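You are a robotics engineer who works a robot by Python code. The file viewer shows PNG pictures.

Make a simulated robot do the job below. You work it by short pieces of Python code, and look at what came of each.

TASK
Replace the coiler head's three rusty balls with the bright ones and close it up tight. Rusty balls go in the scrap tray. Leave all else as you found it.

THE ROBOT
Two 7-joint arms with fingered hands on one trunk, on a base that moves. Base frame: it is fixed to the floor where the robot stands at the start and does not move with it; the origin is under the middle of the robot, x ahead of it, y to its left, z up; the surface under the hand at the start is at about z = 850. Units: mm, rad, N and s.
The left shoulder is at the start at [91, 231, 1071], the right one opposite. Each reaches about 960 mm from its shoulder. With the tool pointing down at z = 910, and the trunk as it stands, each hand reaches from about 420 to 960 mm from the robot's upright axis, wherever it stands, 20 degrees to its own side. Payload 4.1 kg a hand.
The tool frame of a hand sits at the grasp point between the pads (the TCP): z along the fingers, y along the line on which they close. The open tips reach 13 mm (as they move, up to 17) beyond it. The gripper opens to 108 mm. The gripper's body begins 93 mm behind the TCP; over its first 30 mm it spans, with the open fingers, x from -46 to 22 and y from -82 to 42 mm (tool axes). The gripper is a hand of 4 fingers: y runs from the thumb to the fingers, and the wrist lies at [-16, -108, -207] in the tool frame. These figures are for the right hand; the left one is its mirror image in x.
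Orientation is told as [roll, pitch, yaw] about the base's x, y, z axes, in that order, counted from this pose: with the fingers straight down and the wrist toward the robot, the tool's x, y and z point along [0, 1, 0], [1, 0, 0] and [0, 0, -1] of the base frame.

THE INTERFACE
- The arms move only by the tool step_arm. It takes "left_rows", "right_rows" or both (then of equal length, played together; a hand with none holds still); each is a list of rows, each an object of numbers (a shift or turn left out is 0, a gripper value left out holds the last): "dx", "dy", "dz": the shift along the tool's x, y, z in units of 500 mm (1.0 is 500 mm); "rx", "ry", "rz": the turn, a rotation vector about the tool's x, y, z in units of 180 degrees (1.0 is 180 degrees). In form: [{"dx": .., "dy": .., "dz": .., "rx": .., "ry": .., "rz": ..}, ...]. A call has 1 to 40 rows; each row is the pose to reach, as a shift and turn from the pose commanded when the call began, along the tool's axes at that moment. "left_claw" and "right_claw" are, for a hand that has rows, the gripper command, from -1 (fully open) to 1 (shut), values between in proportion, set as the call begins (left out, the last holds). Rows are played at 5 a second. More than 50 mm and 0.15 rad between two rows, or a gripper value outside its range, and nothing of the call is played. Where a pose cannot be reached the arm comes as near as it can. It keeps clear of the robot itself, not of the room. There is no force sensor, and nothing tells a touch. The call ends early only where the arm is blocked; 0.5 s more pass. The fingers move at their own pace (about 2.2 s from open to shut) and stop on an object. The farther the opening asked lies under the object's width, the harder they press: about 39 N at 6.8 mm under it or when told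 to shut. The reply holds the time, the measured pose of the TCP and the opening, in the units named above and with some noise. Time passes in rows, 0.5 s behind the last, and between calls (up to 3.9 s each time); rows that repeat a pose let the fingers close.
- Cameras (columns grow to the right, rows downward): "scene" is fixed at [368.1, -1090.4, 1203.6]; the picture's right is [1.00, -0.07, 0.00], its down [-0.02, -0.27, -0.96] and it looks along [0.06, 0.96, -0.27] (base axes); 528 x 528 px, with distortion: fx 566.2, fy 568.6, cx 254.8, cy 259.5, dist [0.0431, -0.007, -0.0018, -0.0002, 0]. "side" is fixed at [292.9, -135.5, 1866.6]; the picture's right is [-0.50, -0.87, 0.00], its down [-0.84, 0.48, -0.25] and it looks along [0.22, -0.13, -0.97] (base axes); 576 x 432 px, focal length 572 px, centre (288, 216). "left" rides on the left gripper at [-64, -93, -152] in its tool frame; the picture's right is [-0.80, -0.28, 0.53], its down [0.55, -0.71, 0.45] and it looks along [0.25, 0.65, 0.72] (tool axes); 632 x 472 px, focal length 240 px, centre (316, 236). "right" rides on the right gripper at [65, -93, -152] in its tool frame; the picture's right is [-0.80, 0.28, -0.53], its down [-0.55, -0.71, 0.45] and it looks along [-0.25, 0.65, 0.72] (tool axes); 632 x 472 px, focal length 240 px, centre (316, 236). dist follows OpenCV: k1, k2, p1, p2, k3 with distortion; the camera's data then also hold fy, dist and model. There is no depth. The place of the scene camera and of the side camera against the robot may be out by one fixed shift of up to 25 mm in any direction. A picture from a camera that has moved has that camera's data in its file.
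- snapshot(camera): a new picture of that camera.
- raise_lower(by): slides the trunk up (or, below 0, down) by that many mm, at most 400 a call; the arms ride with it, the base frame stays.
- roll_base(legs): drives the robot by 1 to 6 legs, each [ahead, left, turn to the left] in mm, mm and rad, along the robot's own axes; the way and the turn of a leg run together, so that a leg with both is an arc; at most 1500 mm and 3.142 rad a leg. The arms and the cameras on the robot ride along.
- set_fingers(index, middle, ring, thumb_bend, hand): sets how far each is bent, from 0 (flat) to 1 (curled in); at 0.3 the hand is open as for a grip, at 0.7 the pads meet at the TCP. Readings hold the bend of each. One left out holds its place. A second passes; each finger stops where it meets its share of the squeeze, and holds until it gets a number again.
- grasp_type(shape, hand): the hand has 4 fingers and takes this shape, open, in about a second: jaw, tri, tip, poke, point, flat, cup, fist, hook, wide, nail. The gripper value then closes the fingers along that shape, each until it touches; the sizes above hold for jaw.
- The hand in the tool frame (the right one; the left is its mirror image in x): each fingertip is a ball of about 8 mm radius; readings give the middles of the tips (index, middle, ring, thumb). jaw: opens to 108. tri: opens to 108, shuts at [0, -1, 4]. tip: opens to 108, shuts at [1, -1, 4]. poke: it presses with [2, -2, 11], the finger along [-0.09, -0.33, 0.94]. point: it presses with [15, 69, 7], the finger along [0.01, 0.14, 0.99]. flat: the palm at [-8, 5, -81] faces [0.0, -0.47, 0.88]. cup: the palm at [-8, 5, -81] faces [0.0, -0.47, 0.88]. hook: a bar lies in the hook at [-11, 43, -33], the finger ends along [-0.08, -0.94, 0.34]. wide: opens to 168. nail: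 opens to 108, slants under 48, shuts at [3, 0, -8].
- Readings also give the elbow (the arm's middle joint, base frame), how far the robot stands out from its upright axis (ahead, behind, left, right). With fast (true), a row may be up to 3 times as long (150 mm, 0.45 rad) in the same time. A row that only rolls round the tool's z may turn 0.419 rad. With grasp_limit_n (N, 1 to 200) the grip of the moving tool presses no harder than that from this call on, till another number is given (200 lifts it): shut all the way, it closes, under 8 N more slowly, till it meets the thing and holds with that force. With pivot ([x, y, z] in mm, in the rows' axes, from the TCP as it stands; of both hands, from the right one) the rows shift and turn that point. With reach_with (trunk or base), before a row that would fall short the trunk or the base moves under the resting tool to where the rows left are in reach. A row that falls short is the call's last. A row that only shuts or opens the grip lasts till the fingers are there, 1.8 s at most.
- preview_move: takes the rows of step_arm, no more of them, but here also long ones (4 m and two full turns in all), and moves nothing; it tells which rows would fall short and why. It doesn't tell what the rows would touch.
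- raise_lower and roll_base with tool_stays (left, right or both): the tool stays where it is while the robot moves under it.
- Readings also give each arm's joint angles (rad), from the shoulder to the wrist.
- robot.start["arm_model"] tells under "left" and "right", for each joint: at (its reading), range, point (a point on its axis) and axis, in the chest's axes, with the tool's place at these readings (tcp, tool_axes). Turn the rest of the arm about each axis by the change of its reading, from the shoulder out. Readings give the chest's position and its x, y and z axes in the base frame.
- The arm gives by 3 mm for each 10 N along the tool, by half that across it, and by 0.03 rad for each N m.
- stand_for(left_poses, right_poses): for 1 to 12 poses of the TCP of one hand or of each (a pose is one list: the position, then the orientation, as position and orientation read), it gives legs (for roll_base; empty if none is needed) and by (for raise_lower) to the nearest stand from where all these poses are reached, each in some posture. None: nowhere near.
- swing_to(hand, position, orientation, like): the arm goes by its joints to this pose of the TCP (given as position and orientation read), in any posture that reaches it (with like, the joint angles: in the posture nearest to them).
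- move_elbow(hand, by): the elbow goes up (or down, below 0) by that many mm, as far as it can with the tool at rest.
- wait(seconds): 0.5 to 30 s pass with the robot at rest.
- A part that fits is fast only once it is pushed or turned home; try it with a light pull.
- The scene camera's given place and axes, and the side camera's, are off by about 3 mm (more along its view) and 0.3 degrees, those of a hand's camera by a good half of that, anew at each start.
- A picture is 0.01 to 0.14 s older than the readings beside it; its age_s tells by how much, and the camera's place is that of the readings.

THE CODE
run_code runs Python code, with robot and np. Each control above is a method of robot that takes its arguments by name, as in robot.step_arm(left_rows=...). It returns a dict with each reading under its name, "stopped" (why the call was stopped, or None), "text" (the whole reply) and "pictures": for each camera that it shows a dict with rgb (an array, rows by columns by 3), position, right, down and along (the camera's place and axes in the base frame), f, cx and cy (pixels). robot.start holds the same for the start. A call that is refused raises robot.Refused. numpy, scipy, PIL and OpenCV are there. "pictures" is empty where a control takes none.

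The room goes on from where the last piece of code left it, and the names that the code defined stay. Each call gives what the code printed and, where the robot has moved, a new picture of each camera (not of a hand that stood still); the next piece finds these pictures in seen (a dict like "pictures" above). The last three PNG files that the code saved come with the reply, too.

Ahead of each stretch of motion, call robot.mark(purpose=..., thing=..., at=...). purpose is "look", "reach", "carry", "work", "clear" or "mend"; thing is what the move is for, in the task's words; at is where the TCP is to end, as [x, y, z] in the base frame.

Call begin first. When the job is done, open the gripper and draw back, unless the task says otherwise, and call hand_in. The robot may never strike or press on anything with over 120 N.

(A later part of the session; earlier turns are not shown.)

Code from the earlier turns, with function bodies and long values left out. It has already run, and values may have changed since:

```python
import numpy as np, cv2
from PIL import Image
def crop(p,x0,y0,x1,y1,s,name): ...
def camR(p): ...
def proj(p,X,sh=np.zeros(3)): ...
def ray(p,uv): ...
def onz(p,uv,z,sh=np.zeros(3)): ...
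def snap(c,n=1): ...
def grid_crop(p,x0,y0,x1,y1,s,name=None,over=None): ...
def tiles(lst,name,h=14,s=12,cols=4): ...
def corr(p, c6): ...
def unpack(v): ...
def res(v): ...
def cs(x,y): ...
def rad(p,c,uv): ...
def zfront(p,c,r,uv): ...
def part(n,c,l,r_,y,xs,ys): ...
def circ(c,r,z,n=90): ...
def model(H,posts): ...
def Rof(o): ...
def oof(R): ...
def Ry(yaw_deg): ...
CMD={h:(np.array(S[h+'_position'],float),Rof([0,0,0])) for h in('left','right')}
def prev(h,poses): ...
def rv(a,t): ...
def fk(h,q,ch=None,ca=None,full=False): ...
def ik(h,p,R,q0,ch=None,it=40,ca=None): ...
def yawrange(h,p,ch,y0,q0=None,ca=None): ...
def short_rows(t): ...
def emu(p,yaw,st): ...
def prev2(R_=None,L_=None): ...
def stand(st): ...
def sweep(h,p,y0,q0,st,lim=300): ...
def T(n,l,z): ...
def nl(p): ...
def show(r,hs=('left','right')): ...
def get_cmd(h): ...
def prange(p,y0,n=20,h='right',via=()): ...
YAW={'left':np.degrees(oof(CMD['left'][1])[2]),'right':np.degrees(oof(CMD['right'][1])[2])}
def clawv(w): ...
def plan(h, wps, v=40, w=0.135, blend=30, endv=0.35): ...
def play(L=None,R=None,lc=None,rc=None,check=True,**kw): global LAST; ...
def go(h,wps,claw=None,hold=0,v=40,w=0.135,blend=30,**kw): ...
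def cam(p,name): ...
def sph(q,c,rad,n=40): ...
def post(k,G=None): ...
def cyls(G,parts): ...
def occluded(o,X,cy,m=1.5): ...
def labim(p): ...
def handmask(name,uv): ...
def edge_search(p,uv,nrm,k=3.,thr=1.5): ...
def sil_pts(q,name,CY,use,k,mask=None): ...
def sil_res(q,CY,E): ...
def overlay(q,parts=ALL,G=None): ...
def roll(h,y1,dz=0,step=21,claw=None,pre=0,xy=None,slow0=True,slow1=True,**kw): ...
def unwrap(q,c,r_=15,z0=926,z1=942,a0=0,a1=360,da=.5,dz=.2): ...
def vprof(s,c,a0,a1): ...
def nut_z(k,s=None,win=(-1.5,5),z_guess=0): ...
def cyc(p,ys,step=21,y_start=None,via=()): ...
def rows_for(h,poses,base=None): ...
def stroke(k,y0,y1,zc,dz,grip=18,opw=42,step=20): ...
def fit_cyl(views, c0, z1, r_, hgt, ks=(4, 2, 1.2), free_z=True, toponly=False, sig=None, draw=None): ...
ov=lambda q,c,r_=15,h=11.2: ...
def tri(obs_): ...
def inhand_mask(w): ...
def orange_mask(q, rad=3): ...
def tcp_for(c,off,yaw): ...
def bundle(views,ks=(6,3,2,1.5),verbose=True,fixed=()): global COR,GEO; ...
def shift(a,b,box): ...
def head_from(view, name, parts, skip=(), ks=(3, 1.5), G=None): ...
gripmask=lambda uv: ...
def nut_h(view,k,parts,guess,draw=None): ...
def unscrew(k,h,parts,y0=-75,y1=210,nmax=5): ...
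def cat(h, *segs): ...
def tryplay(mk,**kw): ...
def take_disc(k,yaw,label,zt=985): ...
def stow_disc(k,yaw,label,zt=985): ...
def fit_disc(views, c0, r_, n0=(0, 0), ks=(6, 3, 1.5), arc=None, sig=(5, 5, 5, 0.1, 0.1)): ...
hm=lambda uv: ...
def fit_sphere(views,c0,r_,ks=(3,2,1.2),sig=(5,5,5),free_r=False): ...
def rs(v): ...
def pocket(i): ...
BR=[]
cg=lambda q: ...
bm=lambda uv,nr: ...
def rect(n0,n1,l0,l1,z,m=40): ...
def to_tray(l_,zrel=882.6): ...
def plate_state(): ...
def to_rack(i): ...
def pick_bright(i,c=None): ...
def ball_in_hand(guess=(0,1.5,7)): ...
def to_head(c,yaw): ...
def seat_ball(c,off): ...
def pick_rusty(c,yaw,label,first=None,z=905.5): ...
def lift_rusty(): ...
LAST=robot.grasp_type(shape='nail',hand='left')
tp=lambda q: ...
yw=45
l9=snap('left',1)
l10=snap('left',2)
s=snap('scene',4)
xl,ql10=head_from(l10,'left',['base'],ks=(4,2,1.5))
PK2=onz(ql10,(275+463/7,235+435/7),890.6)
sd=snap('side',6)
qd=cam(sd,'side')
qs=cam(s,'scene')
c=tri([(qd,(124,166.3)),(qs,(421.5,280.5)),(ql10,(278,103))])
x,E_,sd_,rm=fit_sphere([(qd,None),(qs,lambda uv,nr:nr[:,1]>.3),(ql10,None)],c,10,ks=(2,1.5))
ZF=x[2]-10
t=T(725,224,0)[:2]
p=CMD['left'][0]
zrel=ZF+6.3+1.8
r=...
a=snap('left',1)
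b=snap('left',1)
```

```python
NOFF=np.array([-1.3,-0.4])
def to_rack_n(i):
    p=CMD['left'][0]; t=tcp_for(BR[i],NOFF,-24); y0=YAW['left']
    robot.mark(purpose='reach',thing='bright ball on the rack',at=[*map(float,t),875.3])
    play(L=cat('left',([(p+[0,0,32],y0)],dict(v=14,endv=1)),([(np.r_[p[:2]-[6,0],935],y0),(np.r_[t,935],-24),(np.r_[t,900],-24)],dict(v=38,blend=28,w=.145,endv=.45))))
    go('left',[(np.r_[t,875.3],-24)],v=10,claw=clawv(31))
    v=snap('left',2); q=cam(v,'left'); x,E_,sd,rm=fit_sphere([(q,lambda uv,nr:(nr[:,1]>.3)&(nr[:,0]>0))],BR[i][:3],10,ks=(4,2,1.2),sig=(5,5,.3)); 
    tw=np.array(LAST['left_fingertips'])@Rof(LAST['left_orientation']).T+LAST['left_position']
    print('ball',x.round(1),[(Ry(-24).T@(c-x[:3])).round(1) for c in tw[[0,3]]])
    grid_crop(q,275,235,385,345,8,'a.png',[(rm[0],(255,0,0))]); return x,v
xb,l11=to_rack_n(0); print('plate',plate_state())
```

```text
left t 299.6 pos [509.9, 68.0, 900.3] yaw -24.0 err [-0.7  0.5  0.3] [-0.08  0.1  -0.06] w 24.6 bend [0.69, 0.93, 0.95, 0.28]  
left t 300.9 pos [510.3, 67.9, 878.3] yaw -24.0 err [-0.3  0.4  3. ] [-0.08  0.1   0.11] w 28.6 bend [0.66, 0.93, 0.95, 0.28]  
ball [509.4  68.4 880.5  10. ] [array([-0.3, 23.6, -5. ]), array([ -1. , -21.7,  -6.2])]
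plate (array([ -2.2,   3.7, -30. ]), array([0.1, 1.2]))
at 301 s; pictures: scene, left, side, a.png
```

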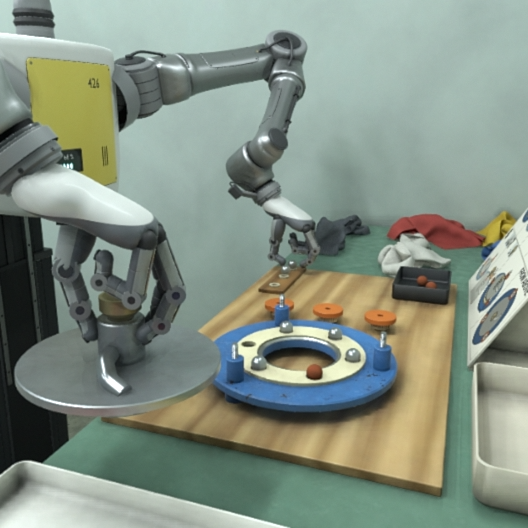

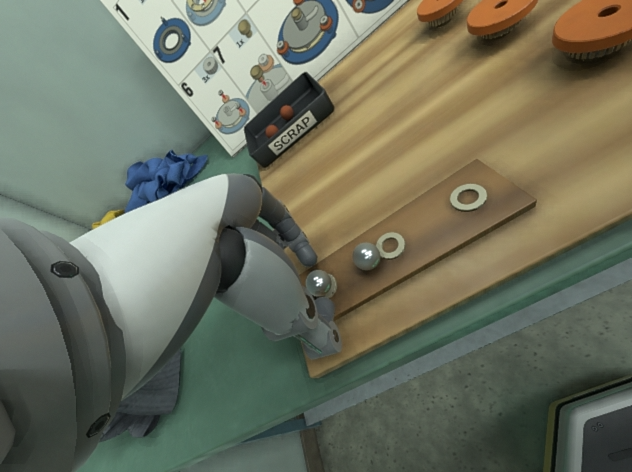

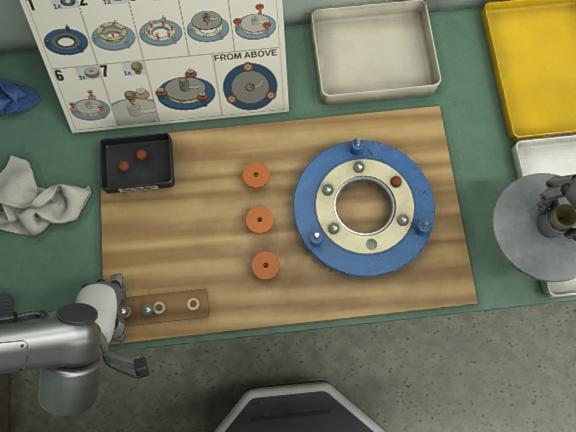

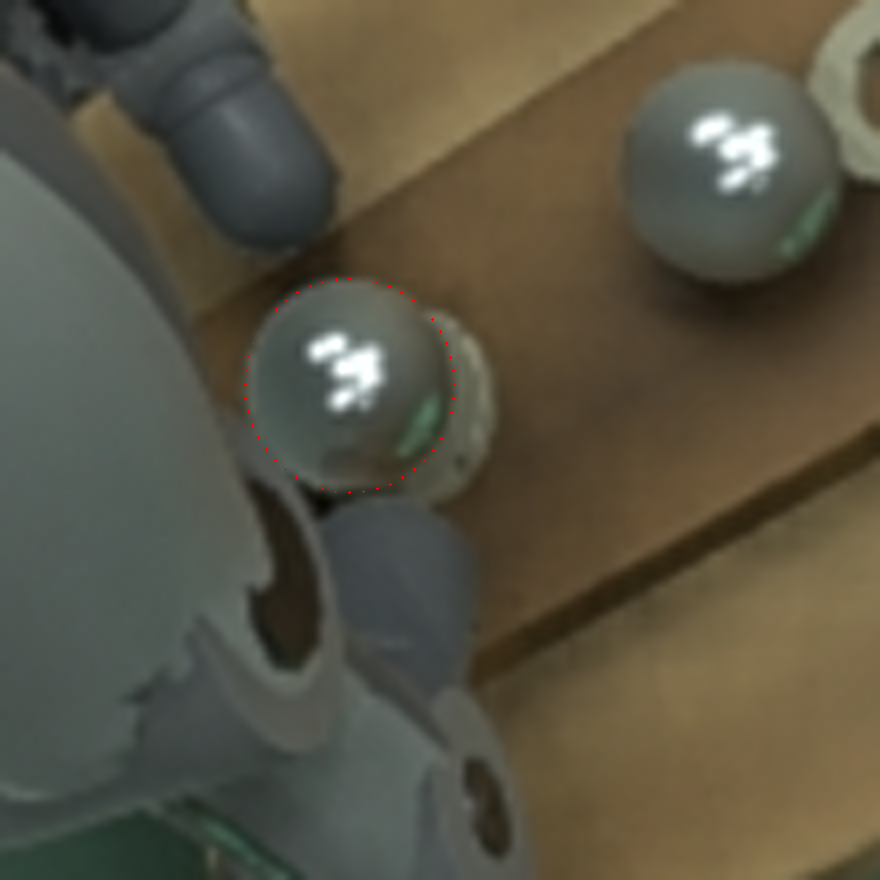

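```python
p=CMD['left'][0]-[0,0,1.5]
r=go('left',[(p,-24)],claw=1.0,hold=5,grasp_limit_n=8); print(r['left_fingertips']); a=snap('left',1)
assert 11<r['left_gripper_width']<19
def to_head_n(c,yaw):
    p=CMD['left'][0]; t=tcp_for(c,NOFF,yaw); y0=YAW['left']
    robot.mark(purpose='carry',thing='bright ball',at=[*map(float,t),893.5])
    play(L=cat('left',([(p+[0,0,18],y0)],dict(v=9,endv=1)),([(np.r_[p[:2],960],y0),(np.r_[t,960],yaw),(np.r_[t,912],yaw)],dict(v=36,blend=28))))
    print(LAST['left_fingertips'])
def ball_in_hand_n():
    v=snap('left',2); s=snap('scene',4)
    xl,ql=head_from(v,'left',['base'],ks=(4,2,1.5)); qs=cam(s,'scene')
    c0=CMD['left'][0]+Ry(YAW['left'])@np.array([-1.3,-.4,-5])
    x,E_,sd,rm=fit_sphere([(ql,lambda uv,nr:(nr[:,1]>.45)|((nr[:,0]<-.1)&(nr[:,1]<-.6))),(qs,lambda uv,nr:np.abs(nr[:,0])>.7)],c0,10,sig=(2,2,1.5))
    off=Ry(YAW['left']).T@(x[:3]-CMD['left'][0]); print('ball',x.round(1),'off',off.round(1),'head seen',xl[:3].round(1))
    u,w=proj(qs,c0)[0].astype(int)
    Image.fromarray(np.hstack([grid_crop(ql,285,240,385,340,7,None,[(rm[0],(255,0,0))]),grid_crop(qs,u-25,w-18,u+25,w+32,14,None,[(rm[1],(255,0,0))])])).save('a.png')
    return x,off,ql
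PK2=np.array([395.0,-365.2]); to_head_n(PK2,-24); xb,off,ql=ball_in_hand_n()
```

```text
left t 303.4 pos [510.0, 68.3, 875.1] yaw -24.0 err [-0.6  0.8  1.3] [-0.08  0.1   0.11] w 14.5 bend [0.71, 1.0, 1.0, 0.28]  
[[-1.6, 15.3, -7.8], [9.4, -3.1, -62.6], [26.4, -5.1, -69.7], [-0.7, -15.6, -8.3]]
left t 308.6 pos [396.2, -362.3, 911.3] yaw -24.0 err [ 0.3  1.9 -0.7] [-0.08  0.1   0.11] w 14.6 bend [0.72, 1.0, 1.0, 0.28]  
[[-1.9, 14.9, -7.6], [9.0, -1.2, -62.8], [26.4, -5.1, -69.7], [-0.7, -15.6, -8.3]]
ball [ 395.9 -364.7  916.7   10. ] off [-0.5  0.2 -4.7] head seen [ 0.1  1.  -0.5]
at 309 s; pictures: scene, left, side, a.png
```

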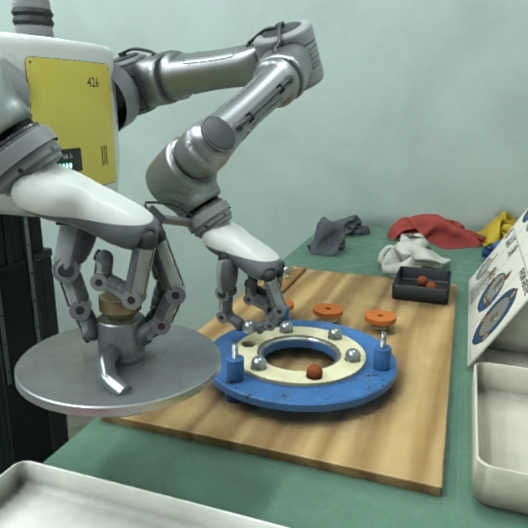

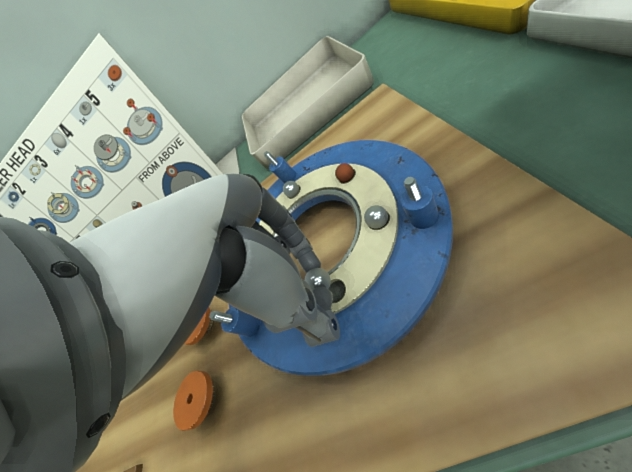

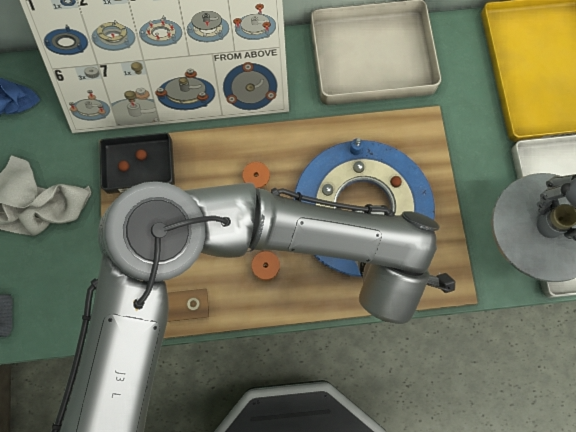

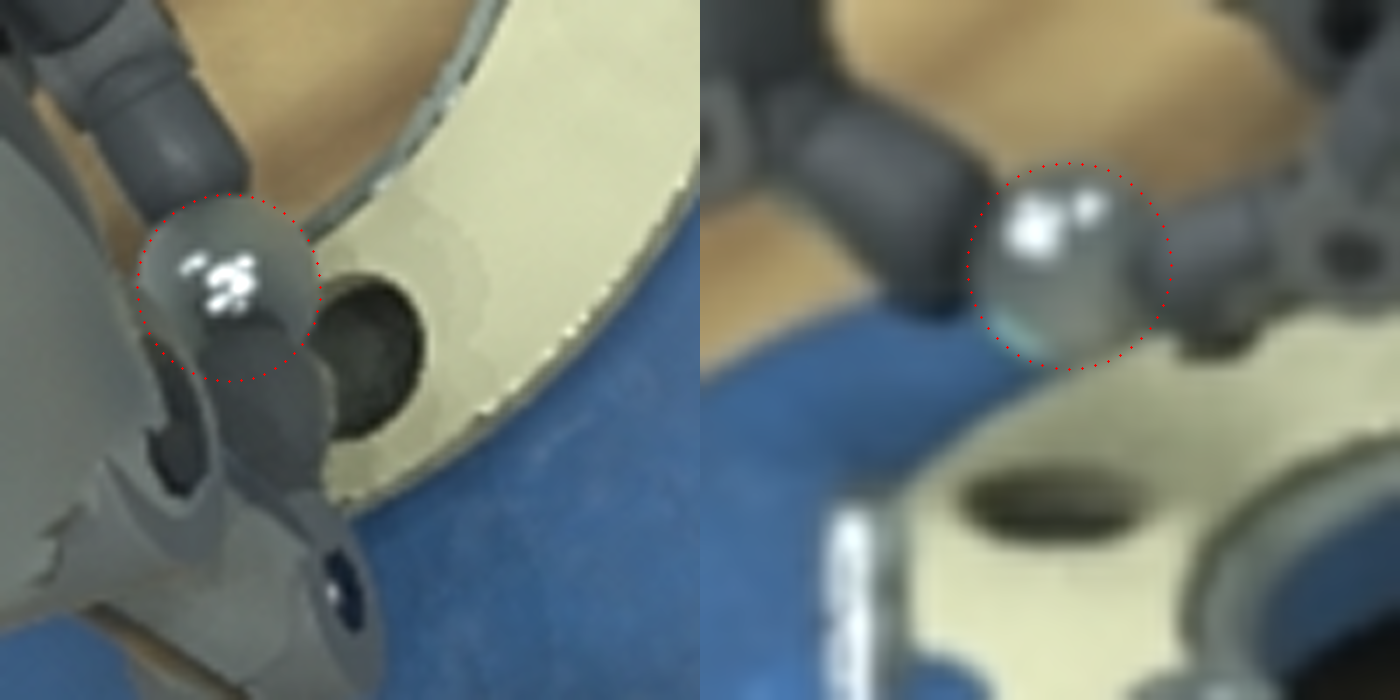

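```python
def seat_n(c,off):
    yaw=YAW['left']; t=tcp_for(c,off[:2],yaw); z=893.7
    go('left',[(np.r_[t,z+8],yaw),(np.r_[t,z],yaw)],v=7,blend=4)
    robot.mark(purpose='clear',thing='bright ball in the cage',at=[*map(float,t),930.])
    go('left',[(np.r_[t,z],yaw)],claw=clawv(30),hold=1)
    v=snap('left',2); s=snap('scene',4)
    xl,ql=head_from(v,'left',['base'],ks=(4,2,1.5)); qs=cam(s,'scene')
    x,E_,sd,rm=fit_sphere([(ql,lambda uv,nr:(nr[:,1]>.3)&(nr[:,0]>0)),(qs,lambda uv,nr:(nr[:,1]>.1))],np.r_[c[:2],896],10,sig=(2,2,2)); print('ball',x.round(1))
    u,w=proj(qs,x[:3])[0].astype(int)
    Image.fromarray(np.hstack([grid_crop(ql,275,240,375,340,7,None,[(rm[0],(255,0,0))]),grid_crop(qs,u-25,w-25,u+25,w+25,14,None,[(rm[1],(255,0,0))])])).save('b.png')
    return x,ql,qs
x,ql,qs=seat_n(PK2,off)
assert abs(x[2]-896)<2 and np.linalg.norm(x[:2]-PK2)<2.5
c3,E_,sd,rm=fit_sphere([(ql,lambda uv,nr:(nr[:,1]>.2)&(nr[:,0]>-.2)),(qs,lambda uv,nr:nr[:,1]>.4)],pocket(2),10); print(c3.round(1))
yw=0; p=CMD['left'][0]; t=tcp_for(c3,NOFF,yw)
robot.mark(purpose='reach',thing='third rusty ball',at=[*map(float,t),892.2])
play(L=cat('left',([(p+[0,0,16],-24)],dict(v=9,endv=1)),([(np.r_[p[:2],948],-24),(np.r_[t,948],yw),(np.r_[t,908],yw)],dict(v=32,blend=22,endv=.5)),([(np.r_[t,892.2],yw)],dict(v=7))))
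l12=snap('left',2); xl,ql=head_from(l12,'left',['base'],ks=(4,2,1.5)); print('head seen',xl[:3].round(1))
x,E_,sd,rm=fit_sphere([(ql,lambda uv,nr:(nr[:,1]>.3)&(nr[:,0]>0))],c3[:3],10,sig=(2,2,.2)); 
tw=np.array(LAST['left_fingertips'])@Rof(LAST['left_orientation']).T+LAST['left_position']-xl[:3]
print(x.round(1),[(Ry(yw).T@(c-x[:3])).round(1) for c in tw[[0,3]]],rm[0].mean(0))
s=snap('scene',6)
Image.fromarray(np.hstack([grid_crop(ql,275,235,385,345,7,None,[(rm[0],(255,0,0))]),grid_crop(s,278,330,348,400,11)])).save('a.png')
```

```text
left t 309.9 pos [395.4, -364.5, 895.1] yaw -24.0 err [0.4 0.2 1.4] [-0.08  0.1   0.11] w 14.0 bend [0.72, 1.0, 1.0, 0.28]  
left t 311.8 pos [395.3, -364.2, 894.8] yaw -24.0 err [0.3 0.5 1.1] [-0.08  0.1   0.11] w 30.3 bend [0.67, 0.93, 0.95, 0.3]  
ball [ 394.5 -365.7  896.3   10. ]
[ 470.3 -464.4  895.8   10. ]
left t 314.9 pos [471.1, -462.8, 893.8] yaw 0.0 err [0.4 0.3 1.6] [0.   0.11 0.  ] w 30.8 bend [0.68, 0.93, 0.95, 0.3]  
head seen [-0.3  1.2 -0.3]
[ 470.3 -464.6  895.8   10. ] [array([-0.5, 23.4, -6.5]), array([  0.5, -23.1,  -7.4])] [319.40977248 284.05399108]
at 315 s; pictures: scene, left, side, b.png, a.png
```

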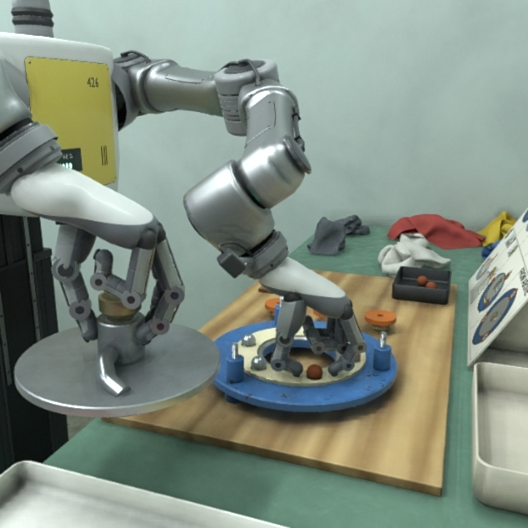

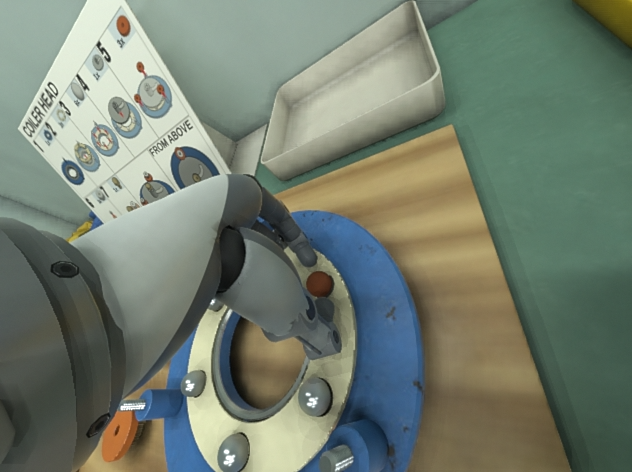

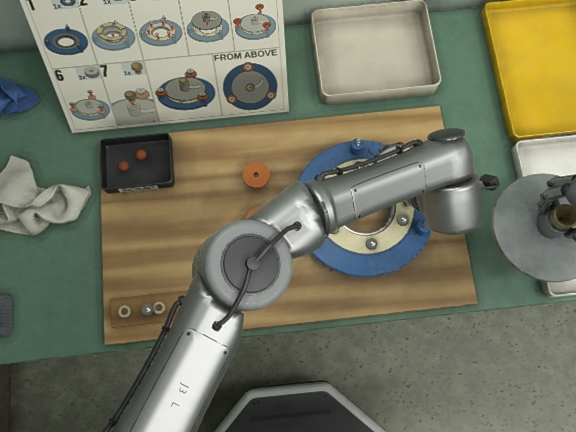

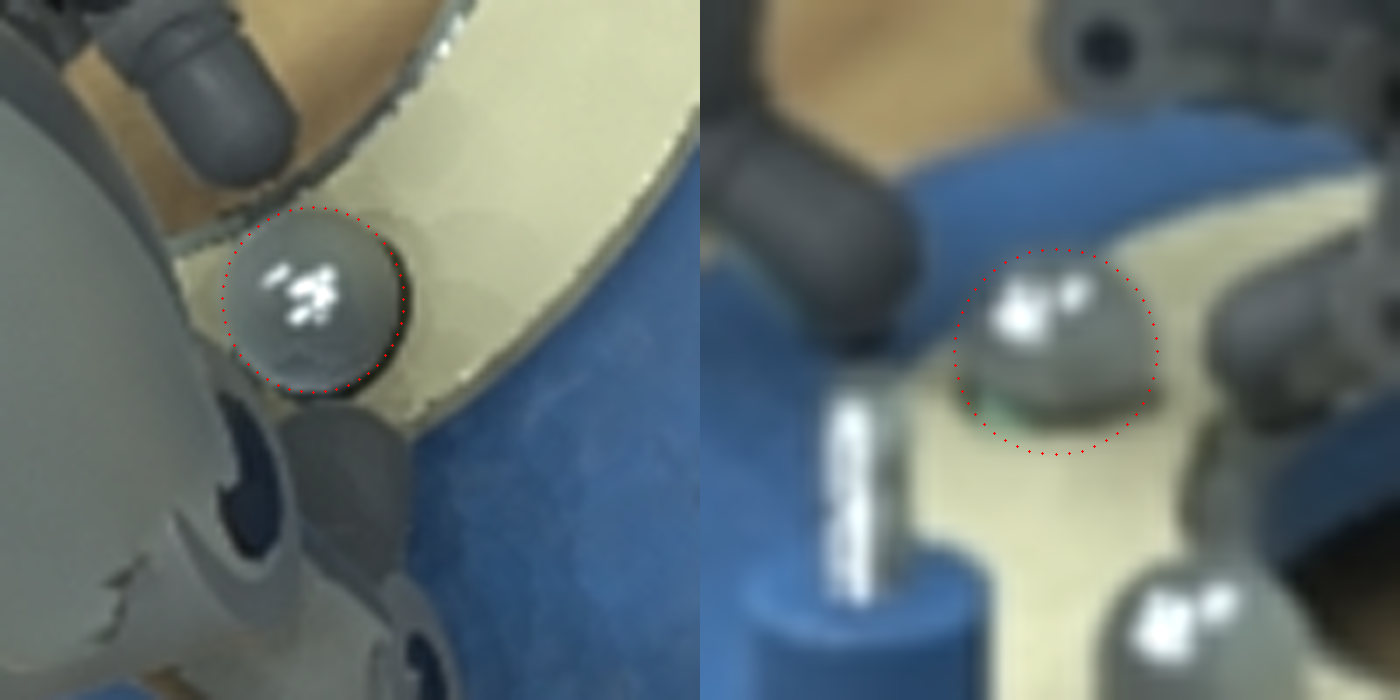

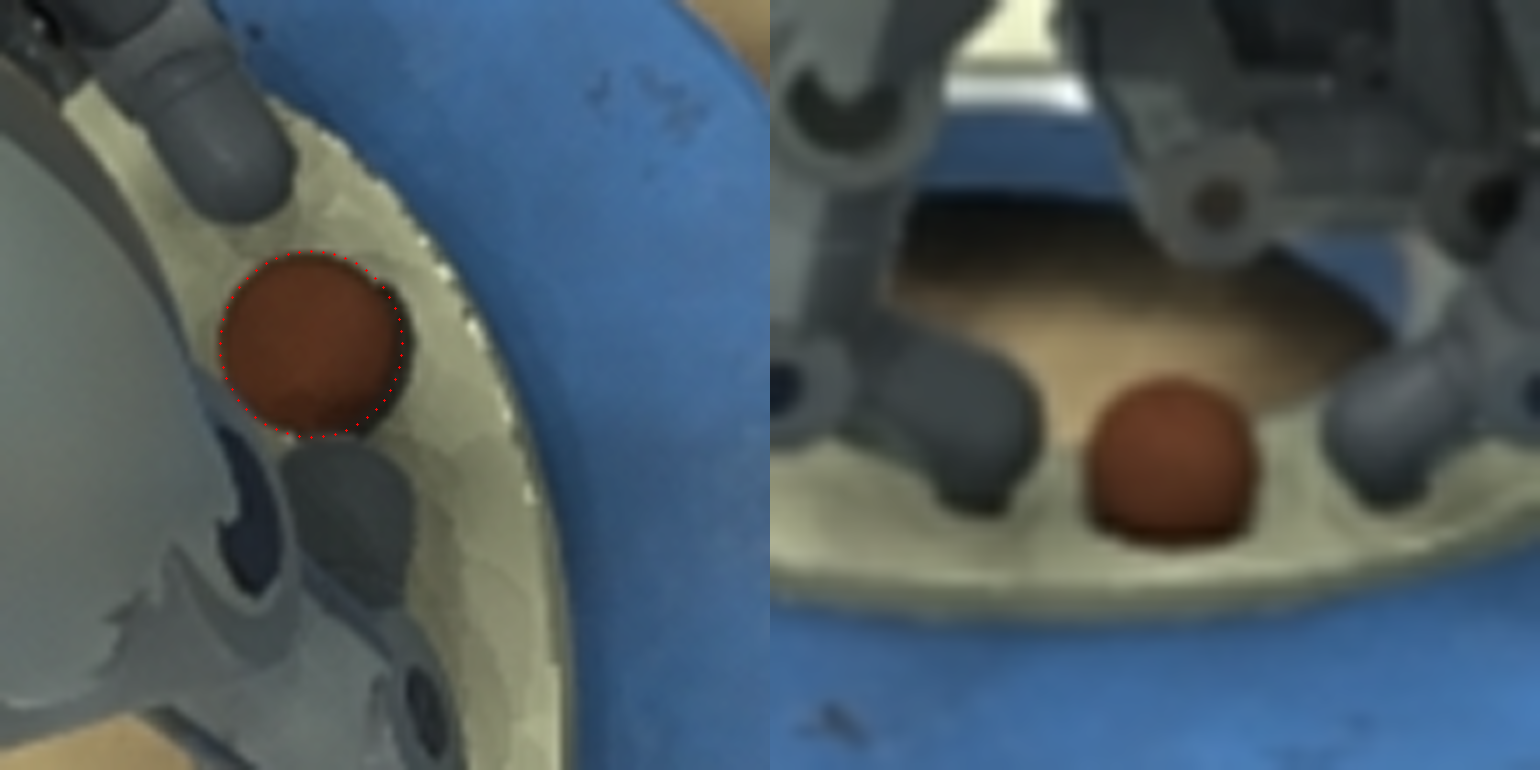

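```python
p=CMD['left'][0]-[0,0,.5]
r=go('left',[(p,yw)],claw=1.0,hold=5,grasp_limit_n=8); print(r['left_fingertips'])
assert 12<r['left_gripper_width']<18
t=T(686,228,0)[:2]
robot.mark(purpose='carry',thing='third rusty ball',at=[*map(float,t),872.8])
r=play(L=cat('left',([(p+[0,0,12],yw)],dict(v=6,endv=1)),([(p+[0,0,32],yw)],dict(v=10))))
l13=snap('left',2); xl,ql13=head_from(l13,'left',['base'],ks=(4,2,1.5)); s13=snap('scene',4)
grid_crop(l13,275,235,385,345,7,'b.png')
assert 12<r['left_gripper_width']<18
p=CMD['left'][0]
r=play(L=cat('left',([(np.r_[p[:2],960],yw),(np.r_[t-[20,28],950],60),(np.r_[t,930],66),(np.r_[t,895],66)],dict(v=34,blend=28,endv=.45)),([(np.r_[t,873],66)],dict(v=9))))
a=snap('left',1)
robot.mark(purpose='clear',thing='rusty ball in the scrap tray',at=[*map(float,t),930.])
go('left',[(np.r_[t,873],66)],claw=clawv(25),hold=1)
b=snap('left',1)
Image.fromarray(np.hstack([grid_crop(v,235,195,425,385,4) for v in(a,b)])).save('a.png')
```

```text
left t 317.6 pos [471.7, -463.3, 892.6] yaw 0.0 err [ 1.  -0.2  0.9] [ 0.11  0.11 -0.  ] w 17.8 bend [0.72, 1.0, 1.0, 0.3]  
[[-2.3, 15.2, -8.8], [9.0, -3.5, -63.4], [27.5, -4.5, -71.0], [-0.8, -16.0, -11.3]]
left t 319.3 pos [469.2, -464.1, 924.2] yaw 0.0 err [-1.5 -1.   0.5] [ 0.11  0.11 -0.  ] w 15.4 bend [0.72, 1.0, 1.0, 0.3]  
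left t 324.0 pos [722.0, -64.8, 873.4] yaw 66.0 err [2.2 2.2 0.4] [ 0.1  -0.05 -0.05] w 13.8 bend [0.72, 1.0, 1.0, 0.28]  
left t 325.7 pos [722.0, -64.5, 873.4] yaw 66.0 err [2.2 2.5 0.4] [ 0.1  -0.05 -0.05] w 24.8 bend [0.7, 0.94, 0.95, 0.29]
at 326 s; pictures: scene, left, side, b.png, a.png
```

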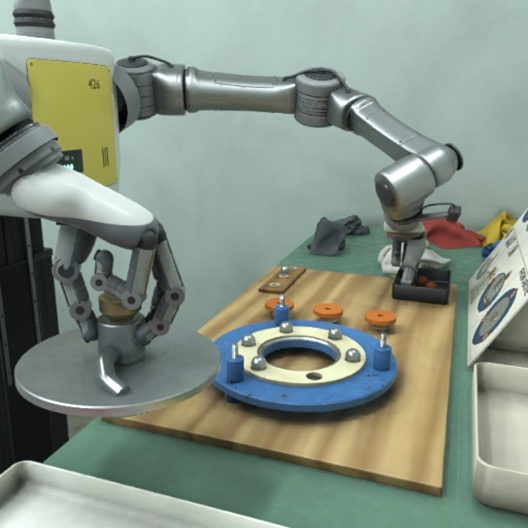

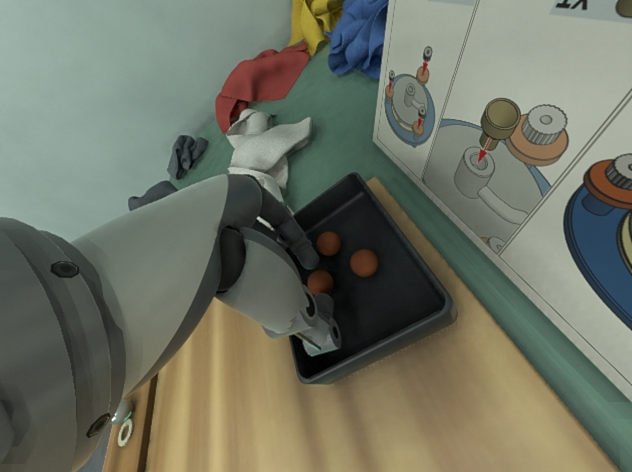

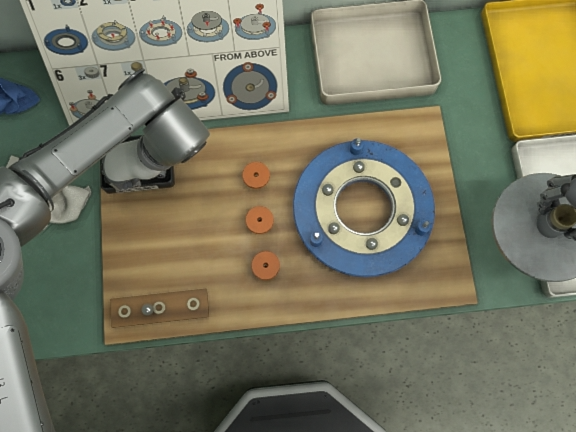

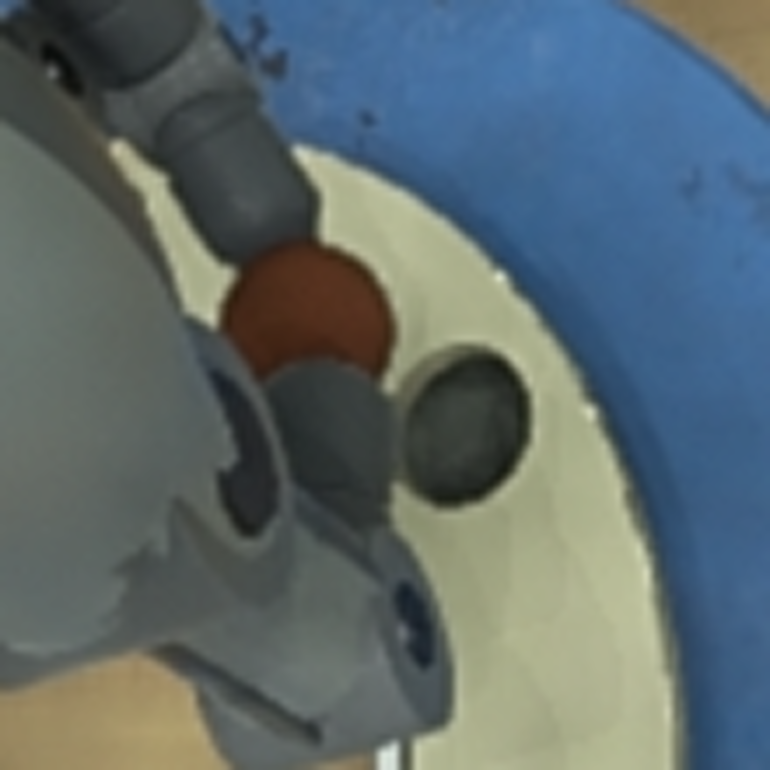

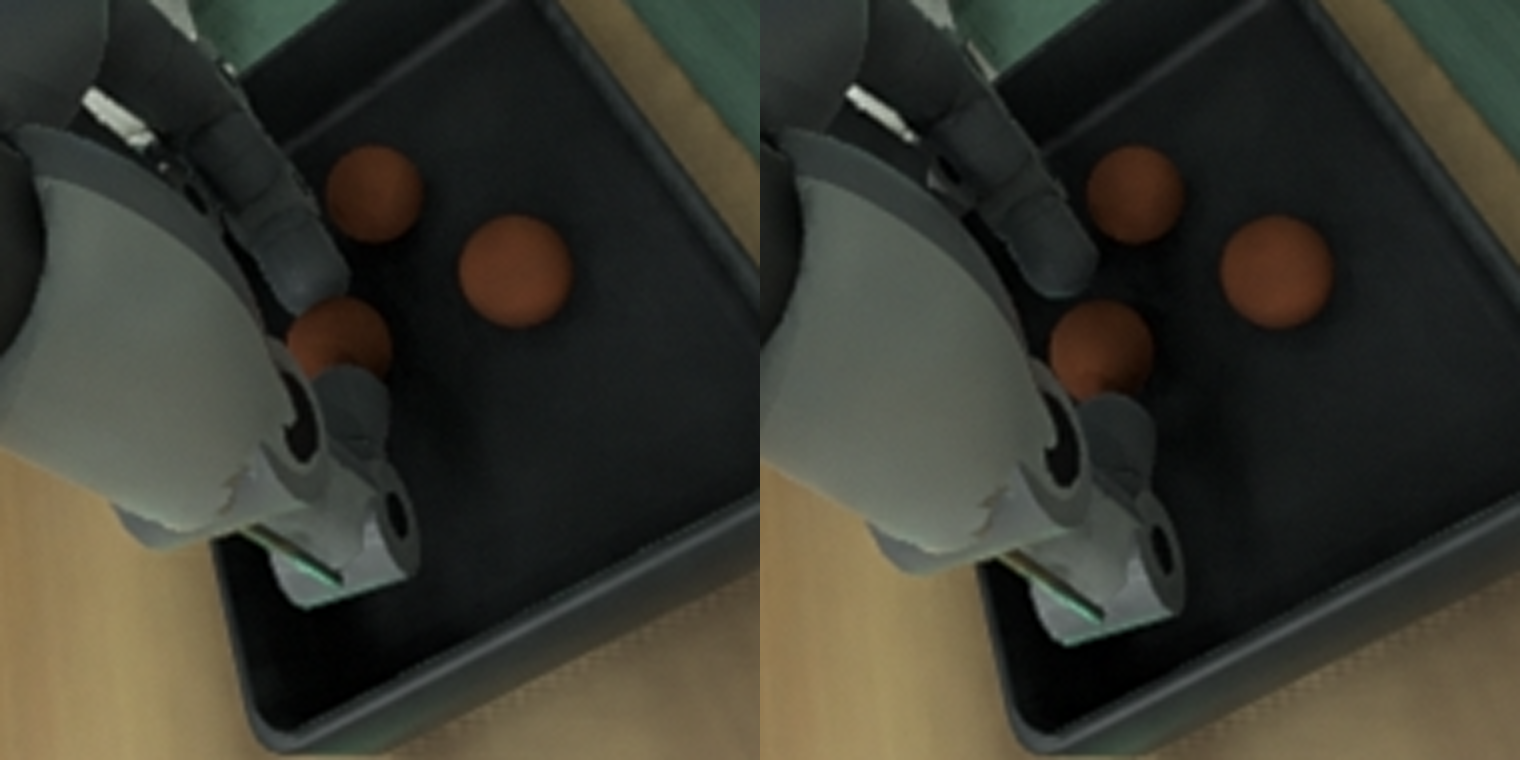

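```python
PK3=onz(ql13,(275+463/7,235+425/7),890.6); print('pocket 3',PK3)
sd=snap('side',6); x,E_,sd_,rm=fit_sphere([(cam(sd,'side'),None)],BR[1][:3],10,sig=(5,5,.01)); print(x.round(1),(x-BR[1]).round(1))
xb,l14=to_rack_n(1)
```

```text
pocket 3 [ 469.57961386 -465.28073479  890.6       ]
[490.5  28.6 880.4  10. ] [-0.5 -0.3 -0.   0. ]
left t 330.4 pos [491.4, 30.1, 898.5] yaw -24.0 err [-0.5  0.1 -1.5] [ 0.05 -0.02  0.05] w 25.1 bend [0.7, 0.93, 0.95, 0.29]  
left t 331.7 pos [491.4, 30.8, 875.1] yaw -24.0 err [-0.5  0.8 -0.2] [-0.05  0.02  0.05] w 30.5 bend [0.66, 0.93, 0.95, 0.29]  
ball [488.6  29.4 880.2  10. ] [array([ 0.5, 25. , -2.1]), array([  2. , -22.3,  -3.2])]
at 332 s; pictures: scene, left, side, a.png
```

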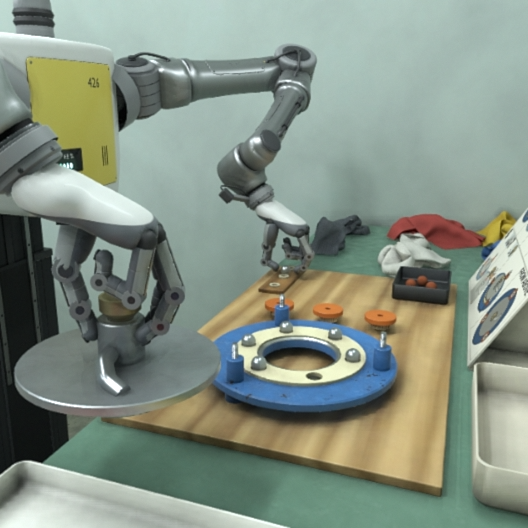

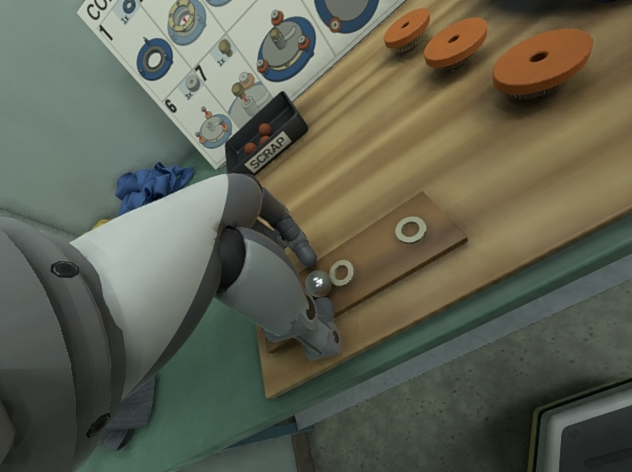

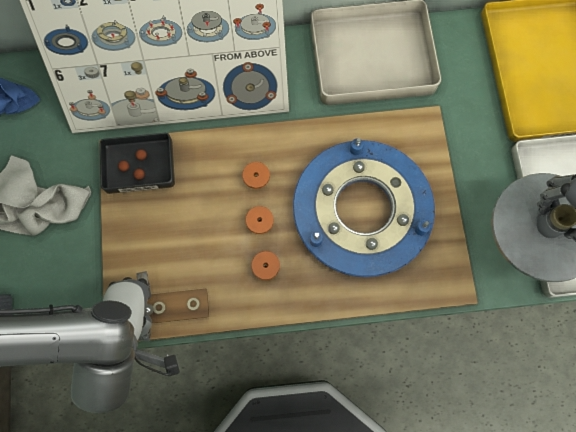

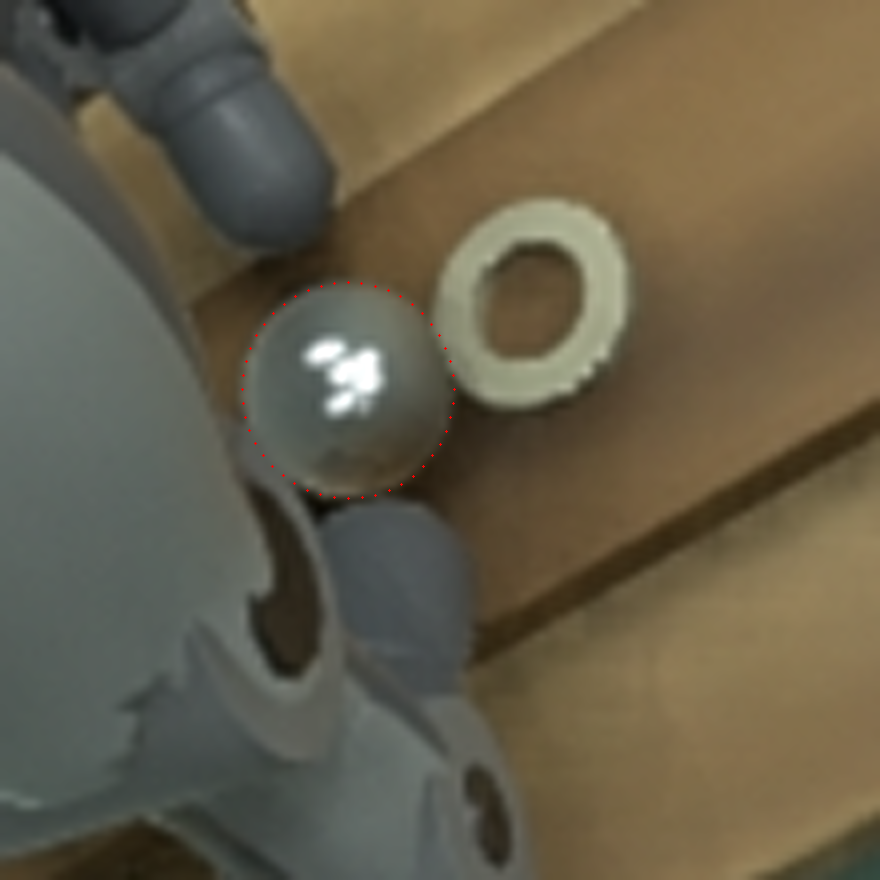

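```python
p=CMD['left'][0]+Ry(-24)@np.array([-.6,-.9,.5])
r=go('left',[(p,-24)],claw=1.0,hold=5,grasp_limit_n=8); print(r['left_fingertips']); a=snap('left',1); grid_crop(a,275,235,385,345,6,'b.png')
assert 12<r['left_gripper_width']<18
PK3=np.array([469.9,-464.9]); to_head_n(PK3,-15); xb,off,ql=ball_in_hand_n()
```

```text
left t 333.4 pos [490.1, 29.5, 874.5] yaw -24.0 err [-0.7 -0.3 -0.3] [-0.05  0.02  0.05] w 14.7 bend [0.71, 0.98, 1.0, 0.29]  
[[-2.5, 15.2, -7.5], [9.5, -4.5, -59.5], [27.1, -6.4, -67.0], [-0.4, -15.7, -8.9]]
left t 338.1 pos [470.2, -463.4, 910.0] yaw -15.0 err [-0.4  0.3 -2. ] [ 0.07 -0.2   0.05] w 14.3 bend [0.71, 1.0, 1.0, 0.29]  
[[-2.5, 15.2, -7.5], [10.0, -2.3, -62.7], [27.1, -4.8, -71.2], [-1.3, -14.6, -8.9]]
ball [ 469.6 -466.1  914.5   10. ] off [-2.5 -0.4 -2.5] head seen [1.6 1.4 0.7]
at 338 s; pictures: scene, left, side, b.png, a.png
```

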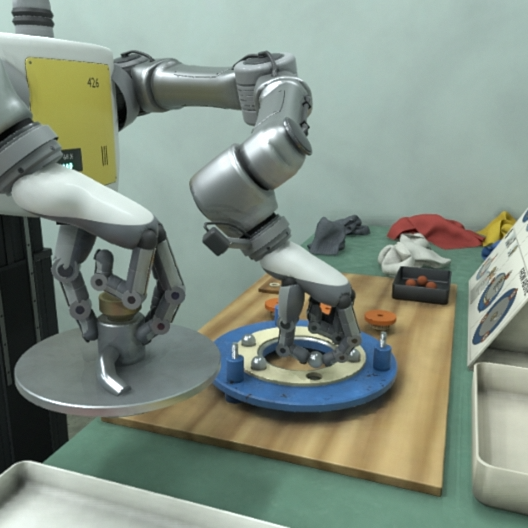

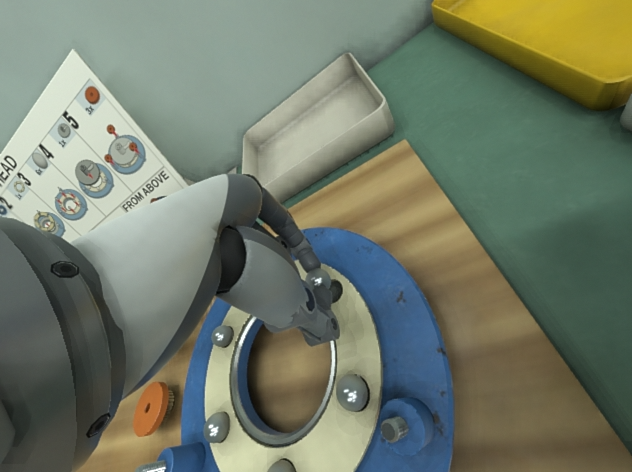

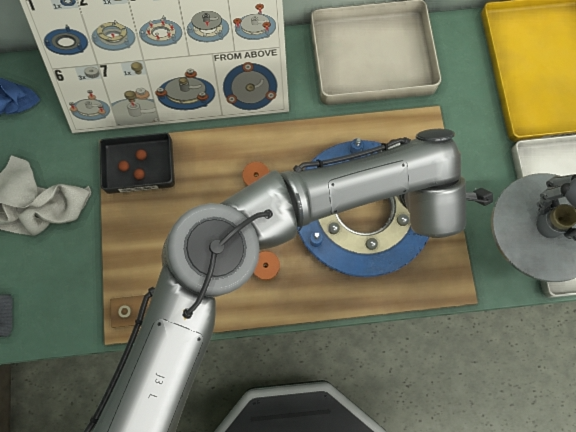

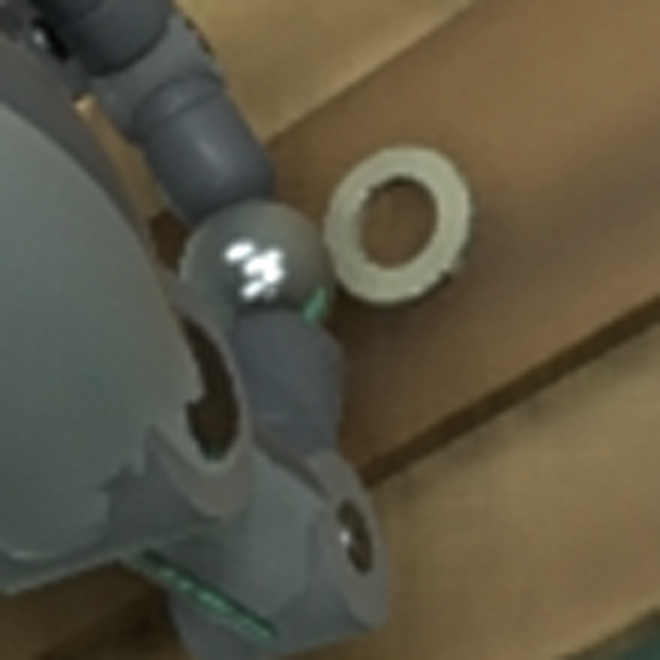

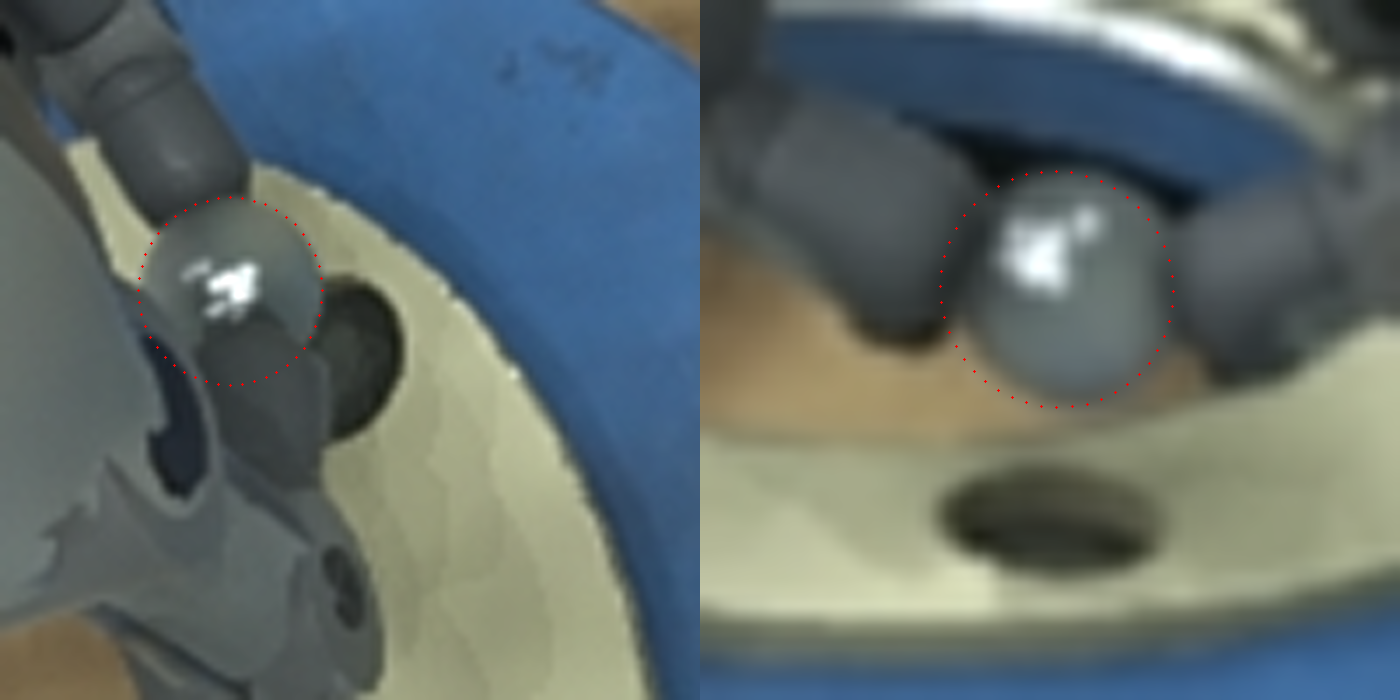

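```python
x,ql,qs=seat_n(PK3,np.array([-1.9,0.0]))
```

```text
left t 339.4 pos [469.7, -463.7, 892.9] yaw -15.0 err [-0.7 -0.6 -0.8] [ 0.07 -0.2   0.05] w 15.7 bend [0.72, 1.0, 1.0, 0.29]  
left t 341.1 pos [469.6, -463.8, 893.0] yaw -15.0 err [-0.8 -0.7 -0.7] [ 0.07 -0.2   0.05] w 33.7 bend [0.65, 0.93, 0.95, 0.3]  
ball [ 468.7 -463.8  895.2   10. ]
at 341 s; pictures: scene, left, side, b.png
```

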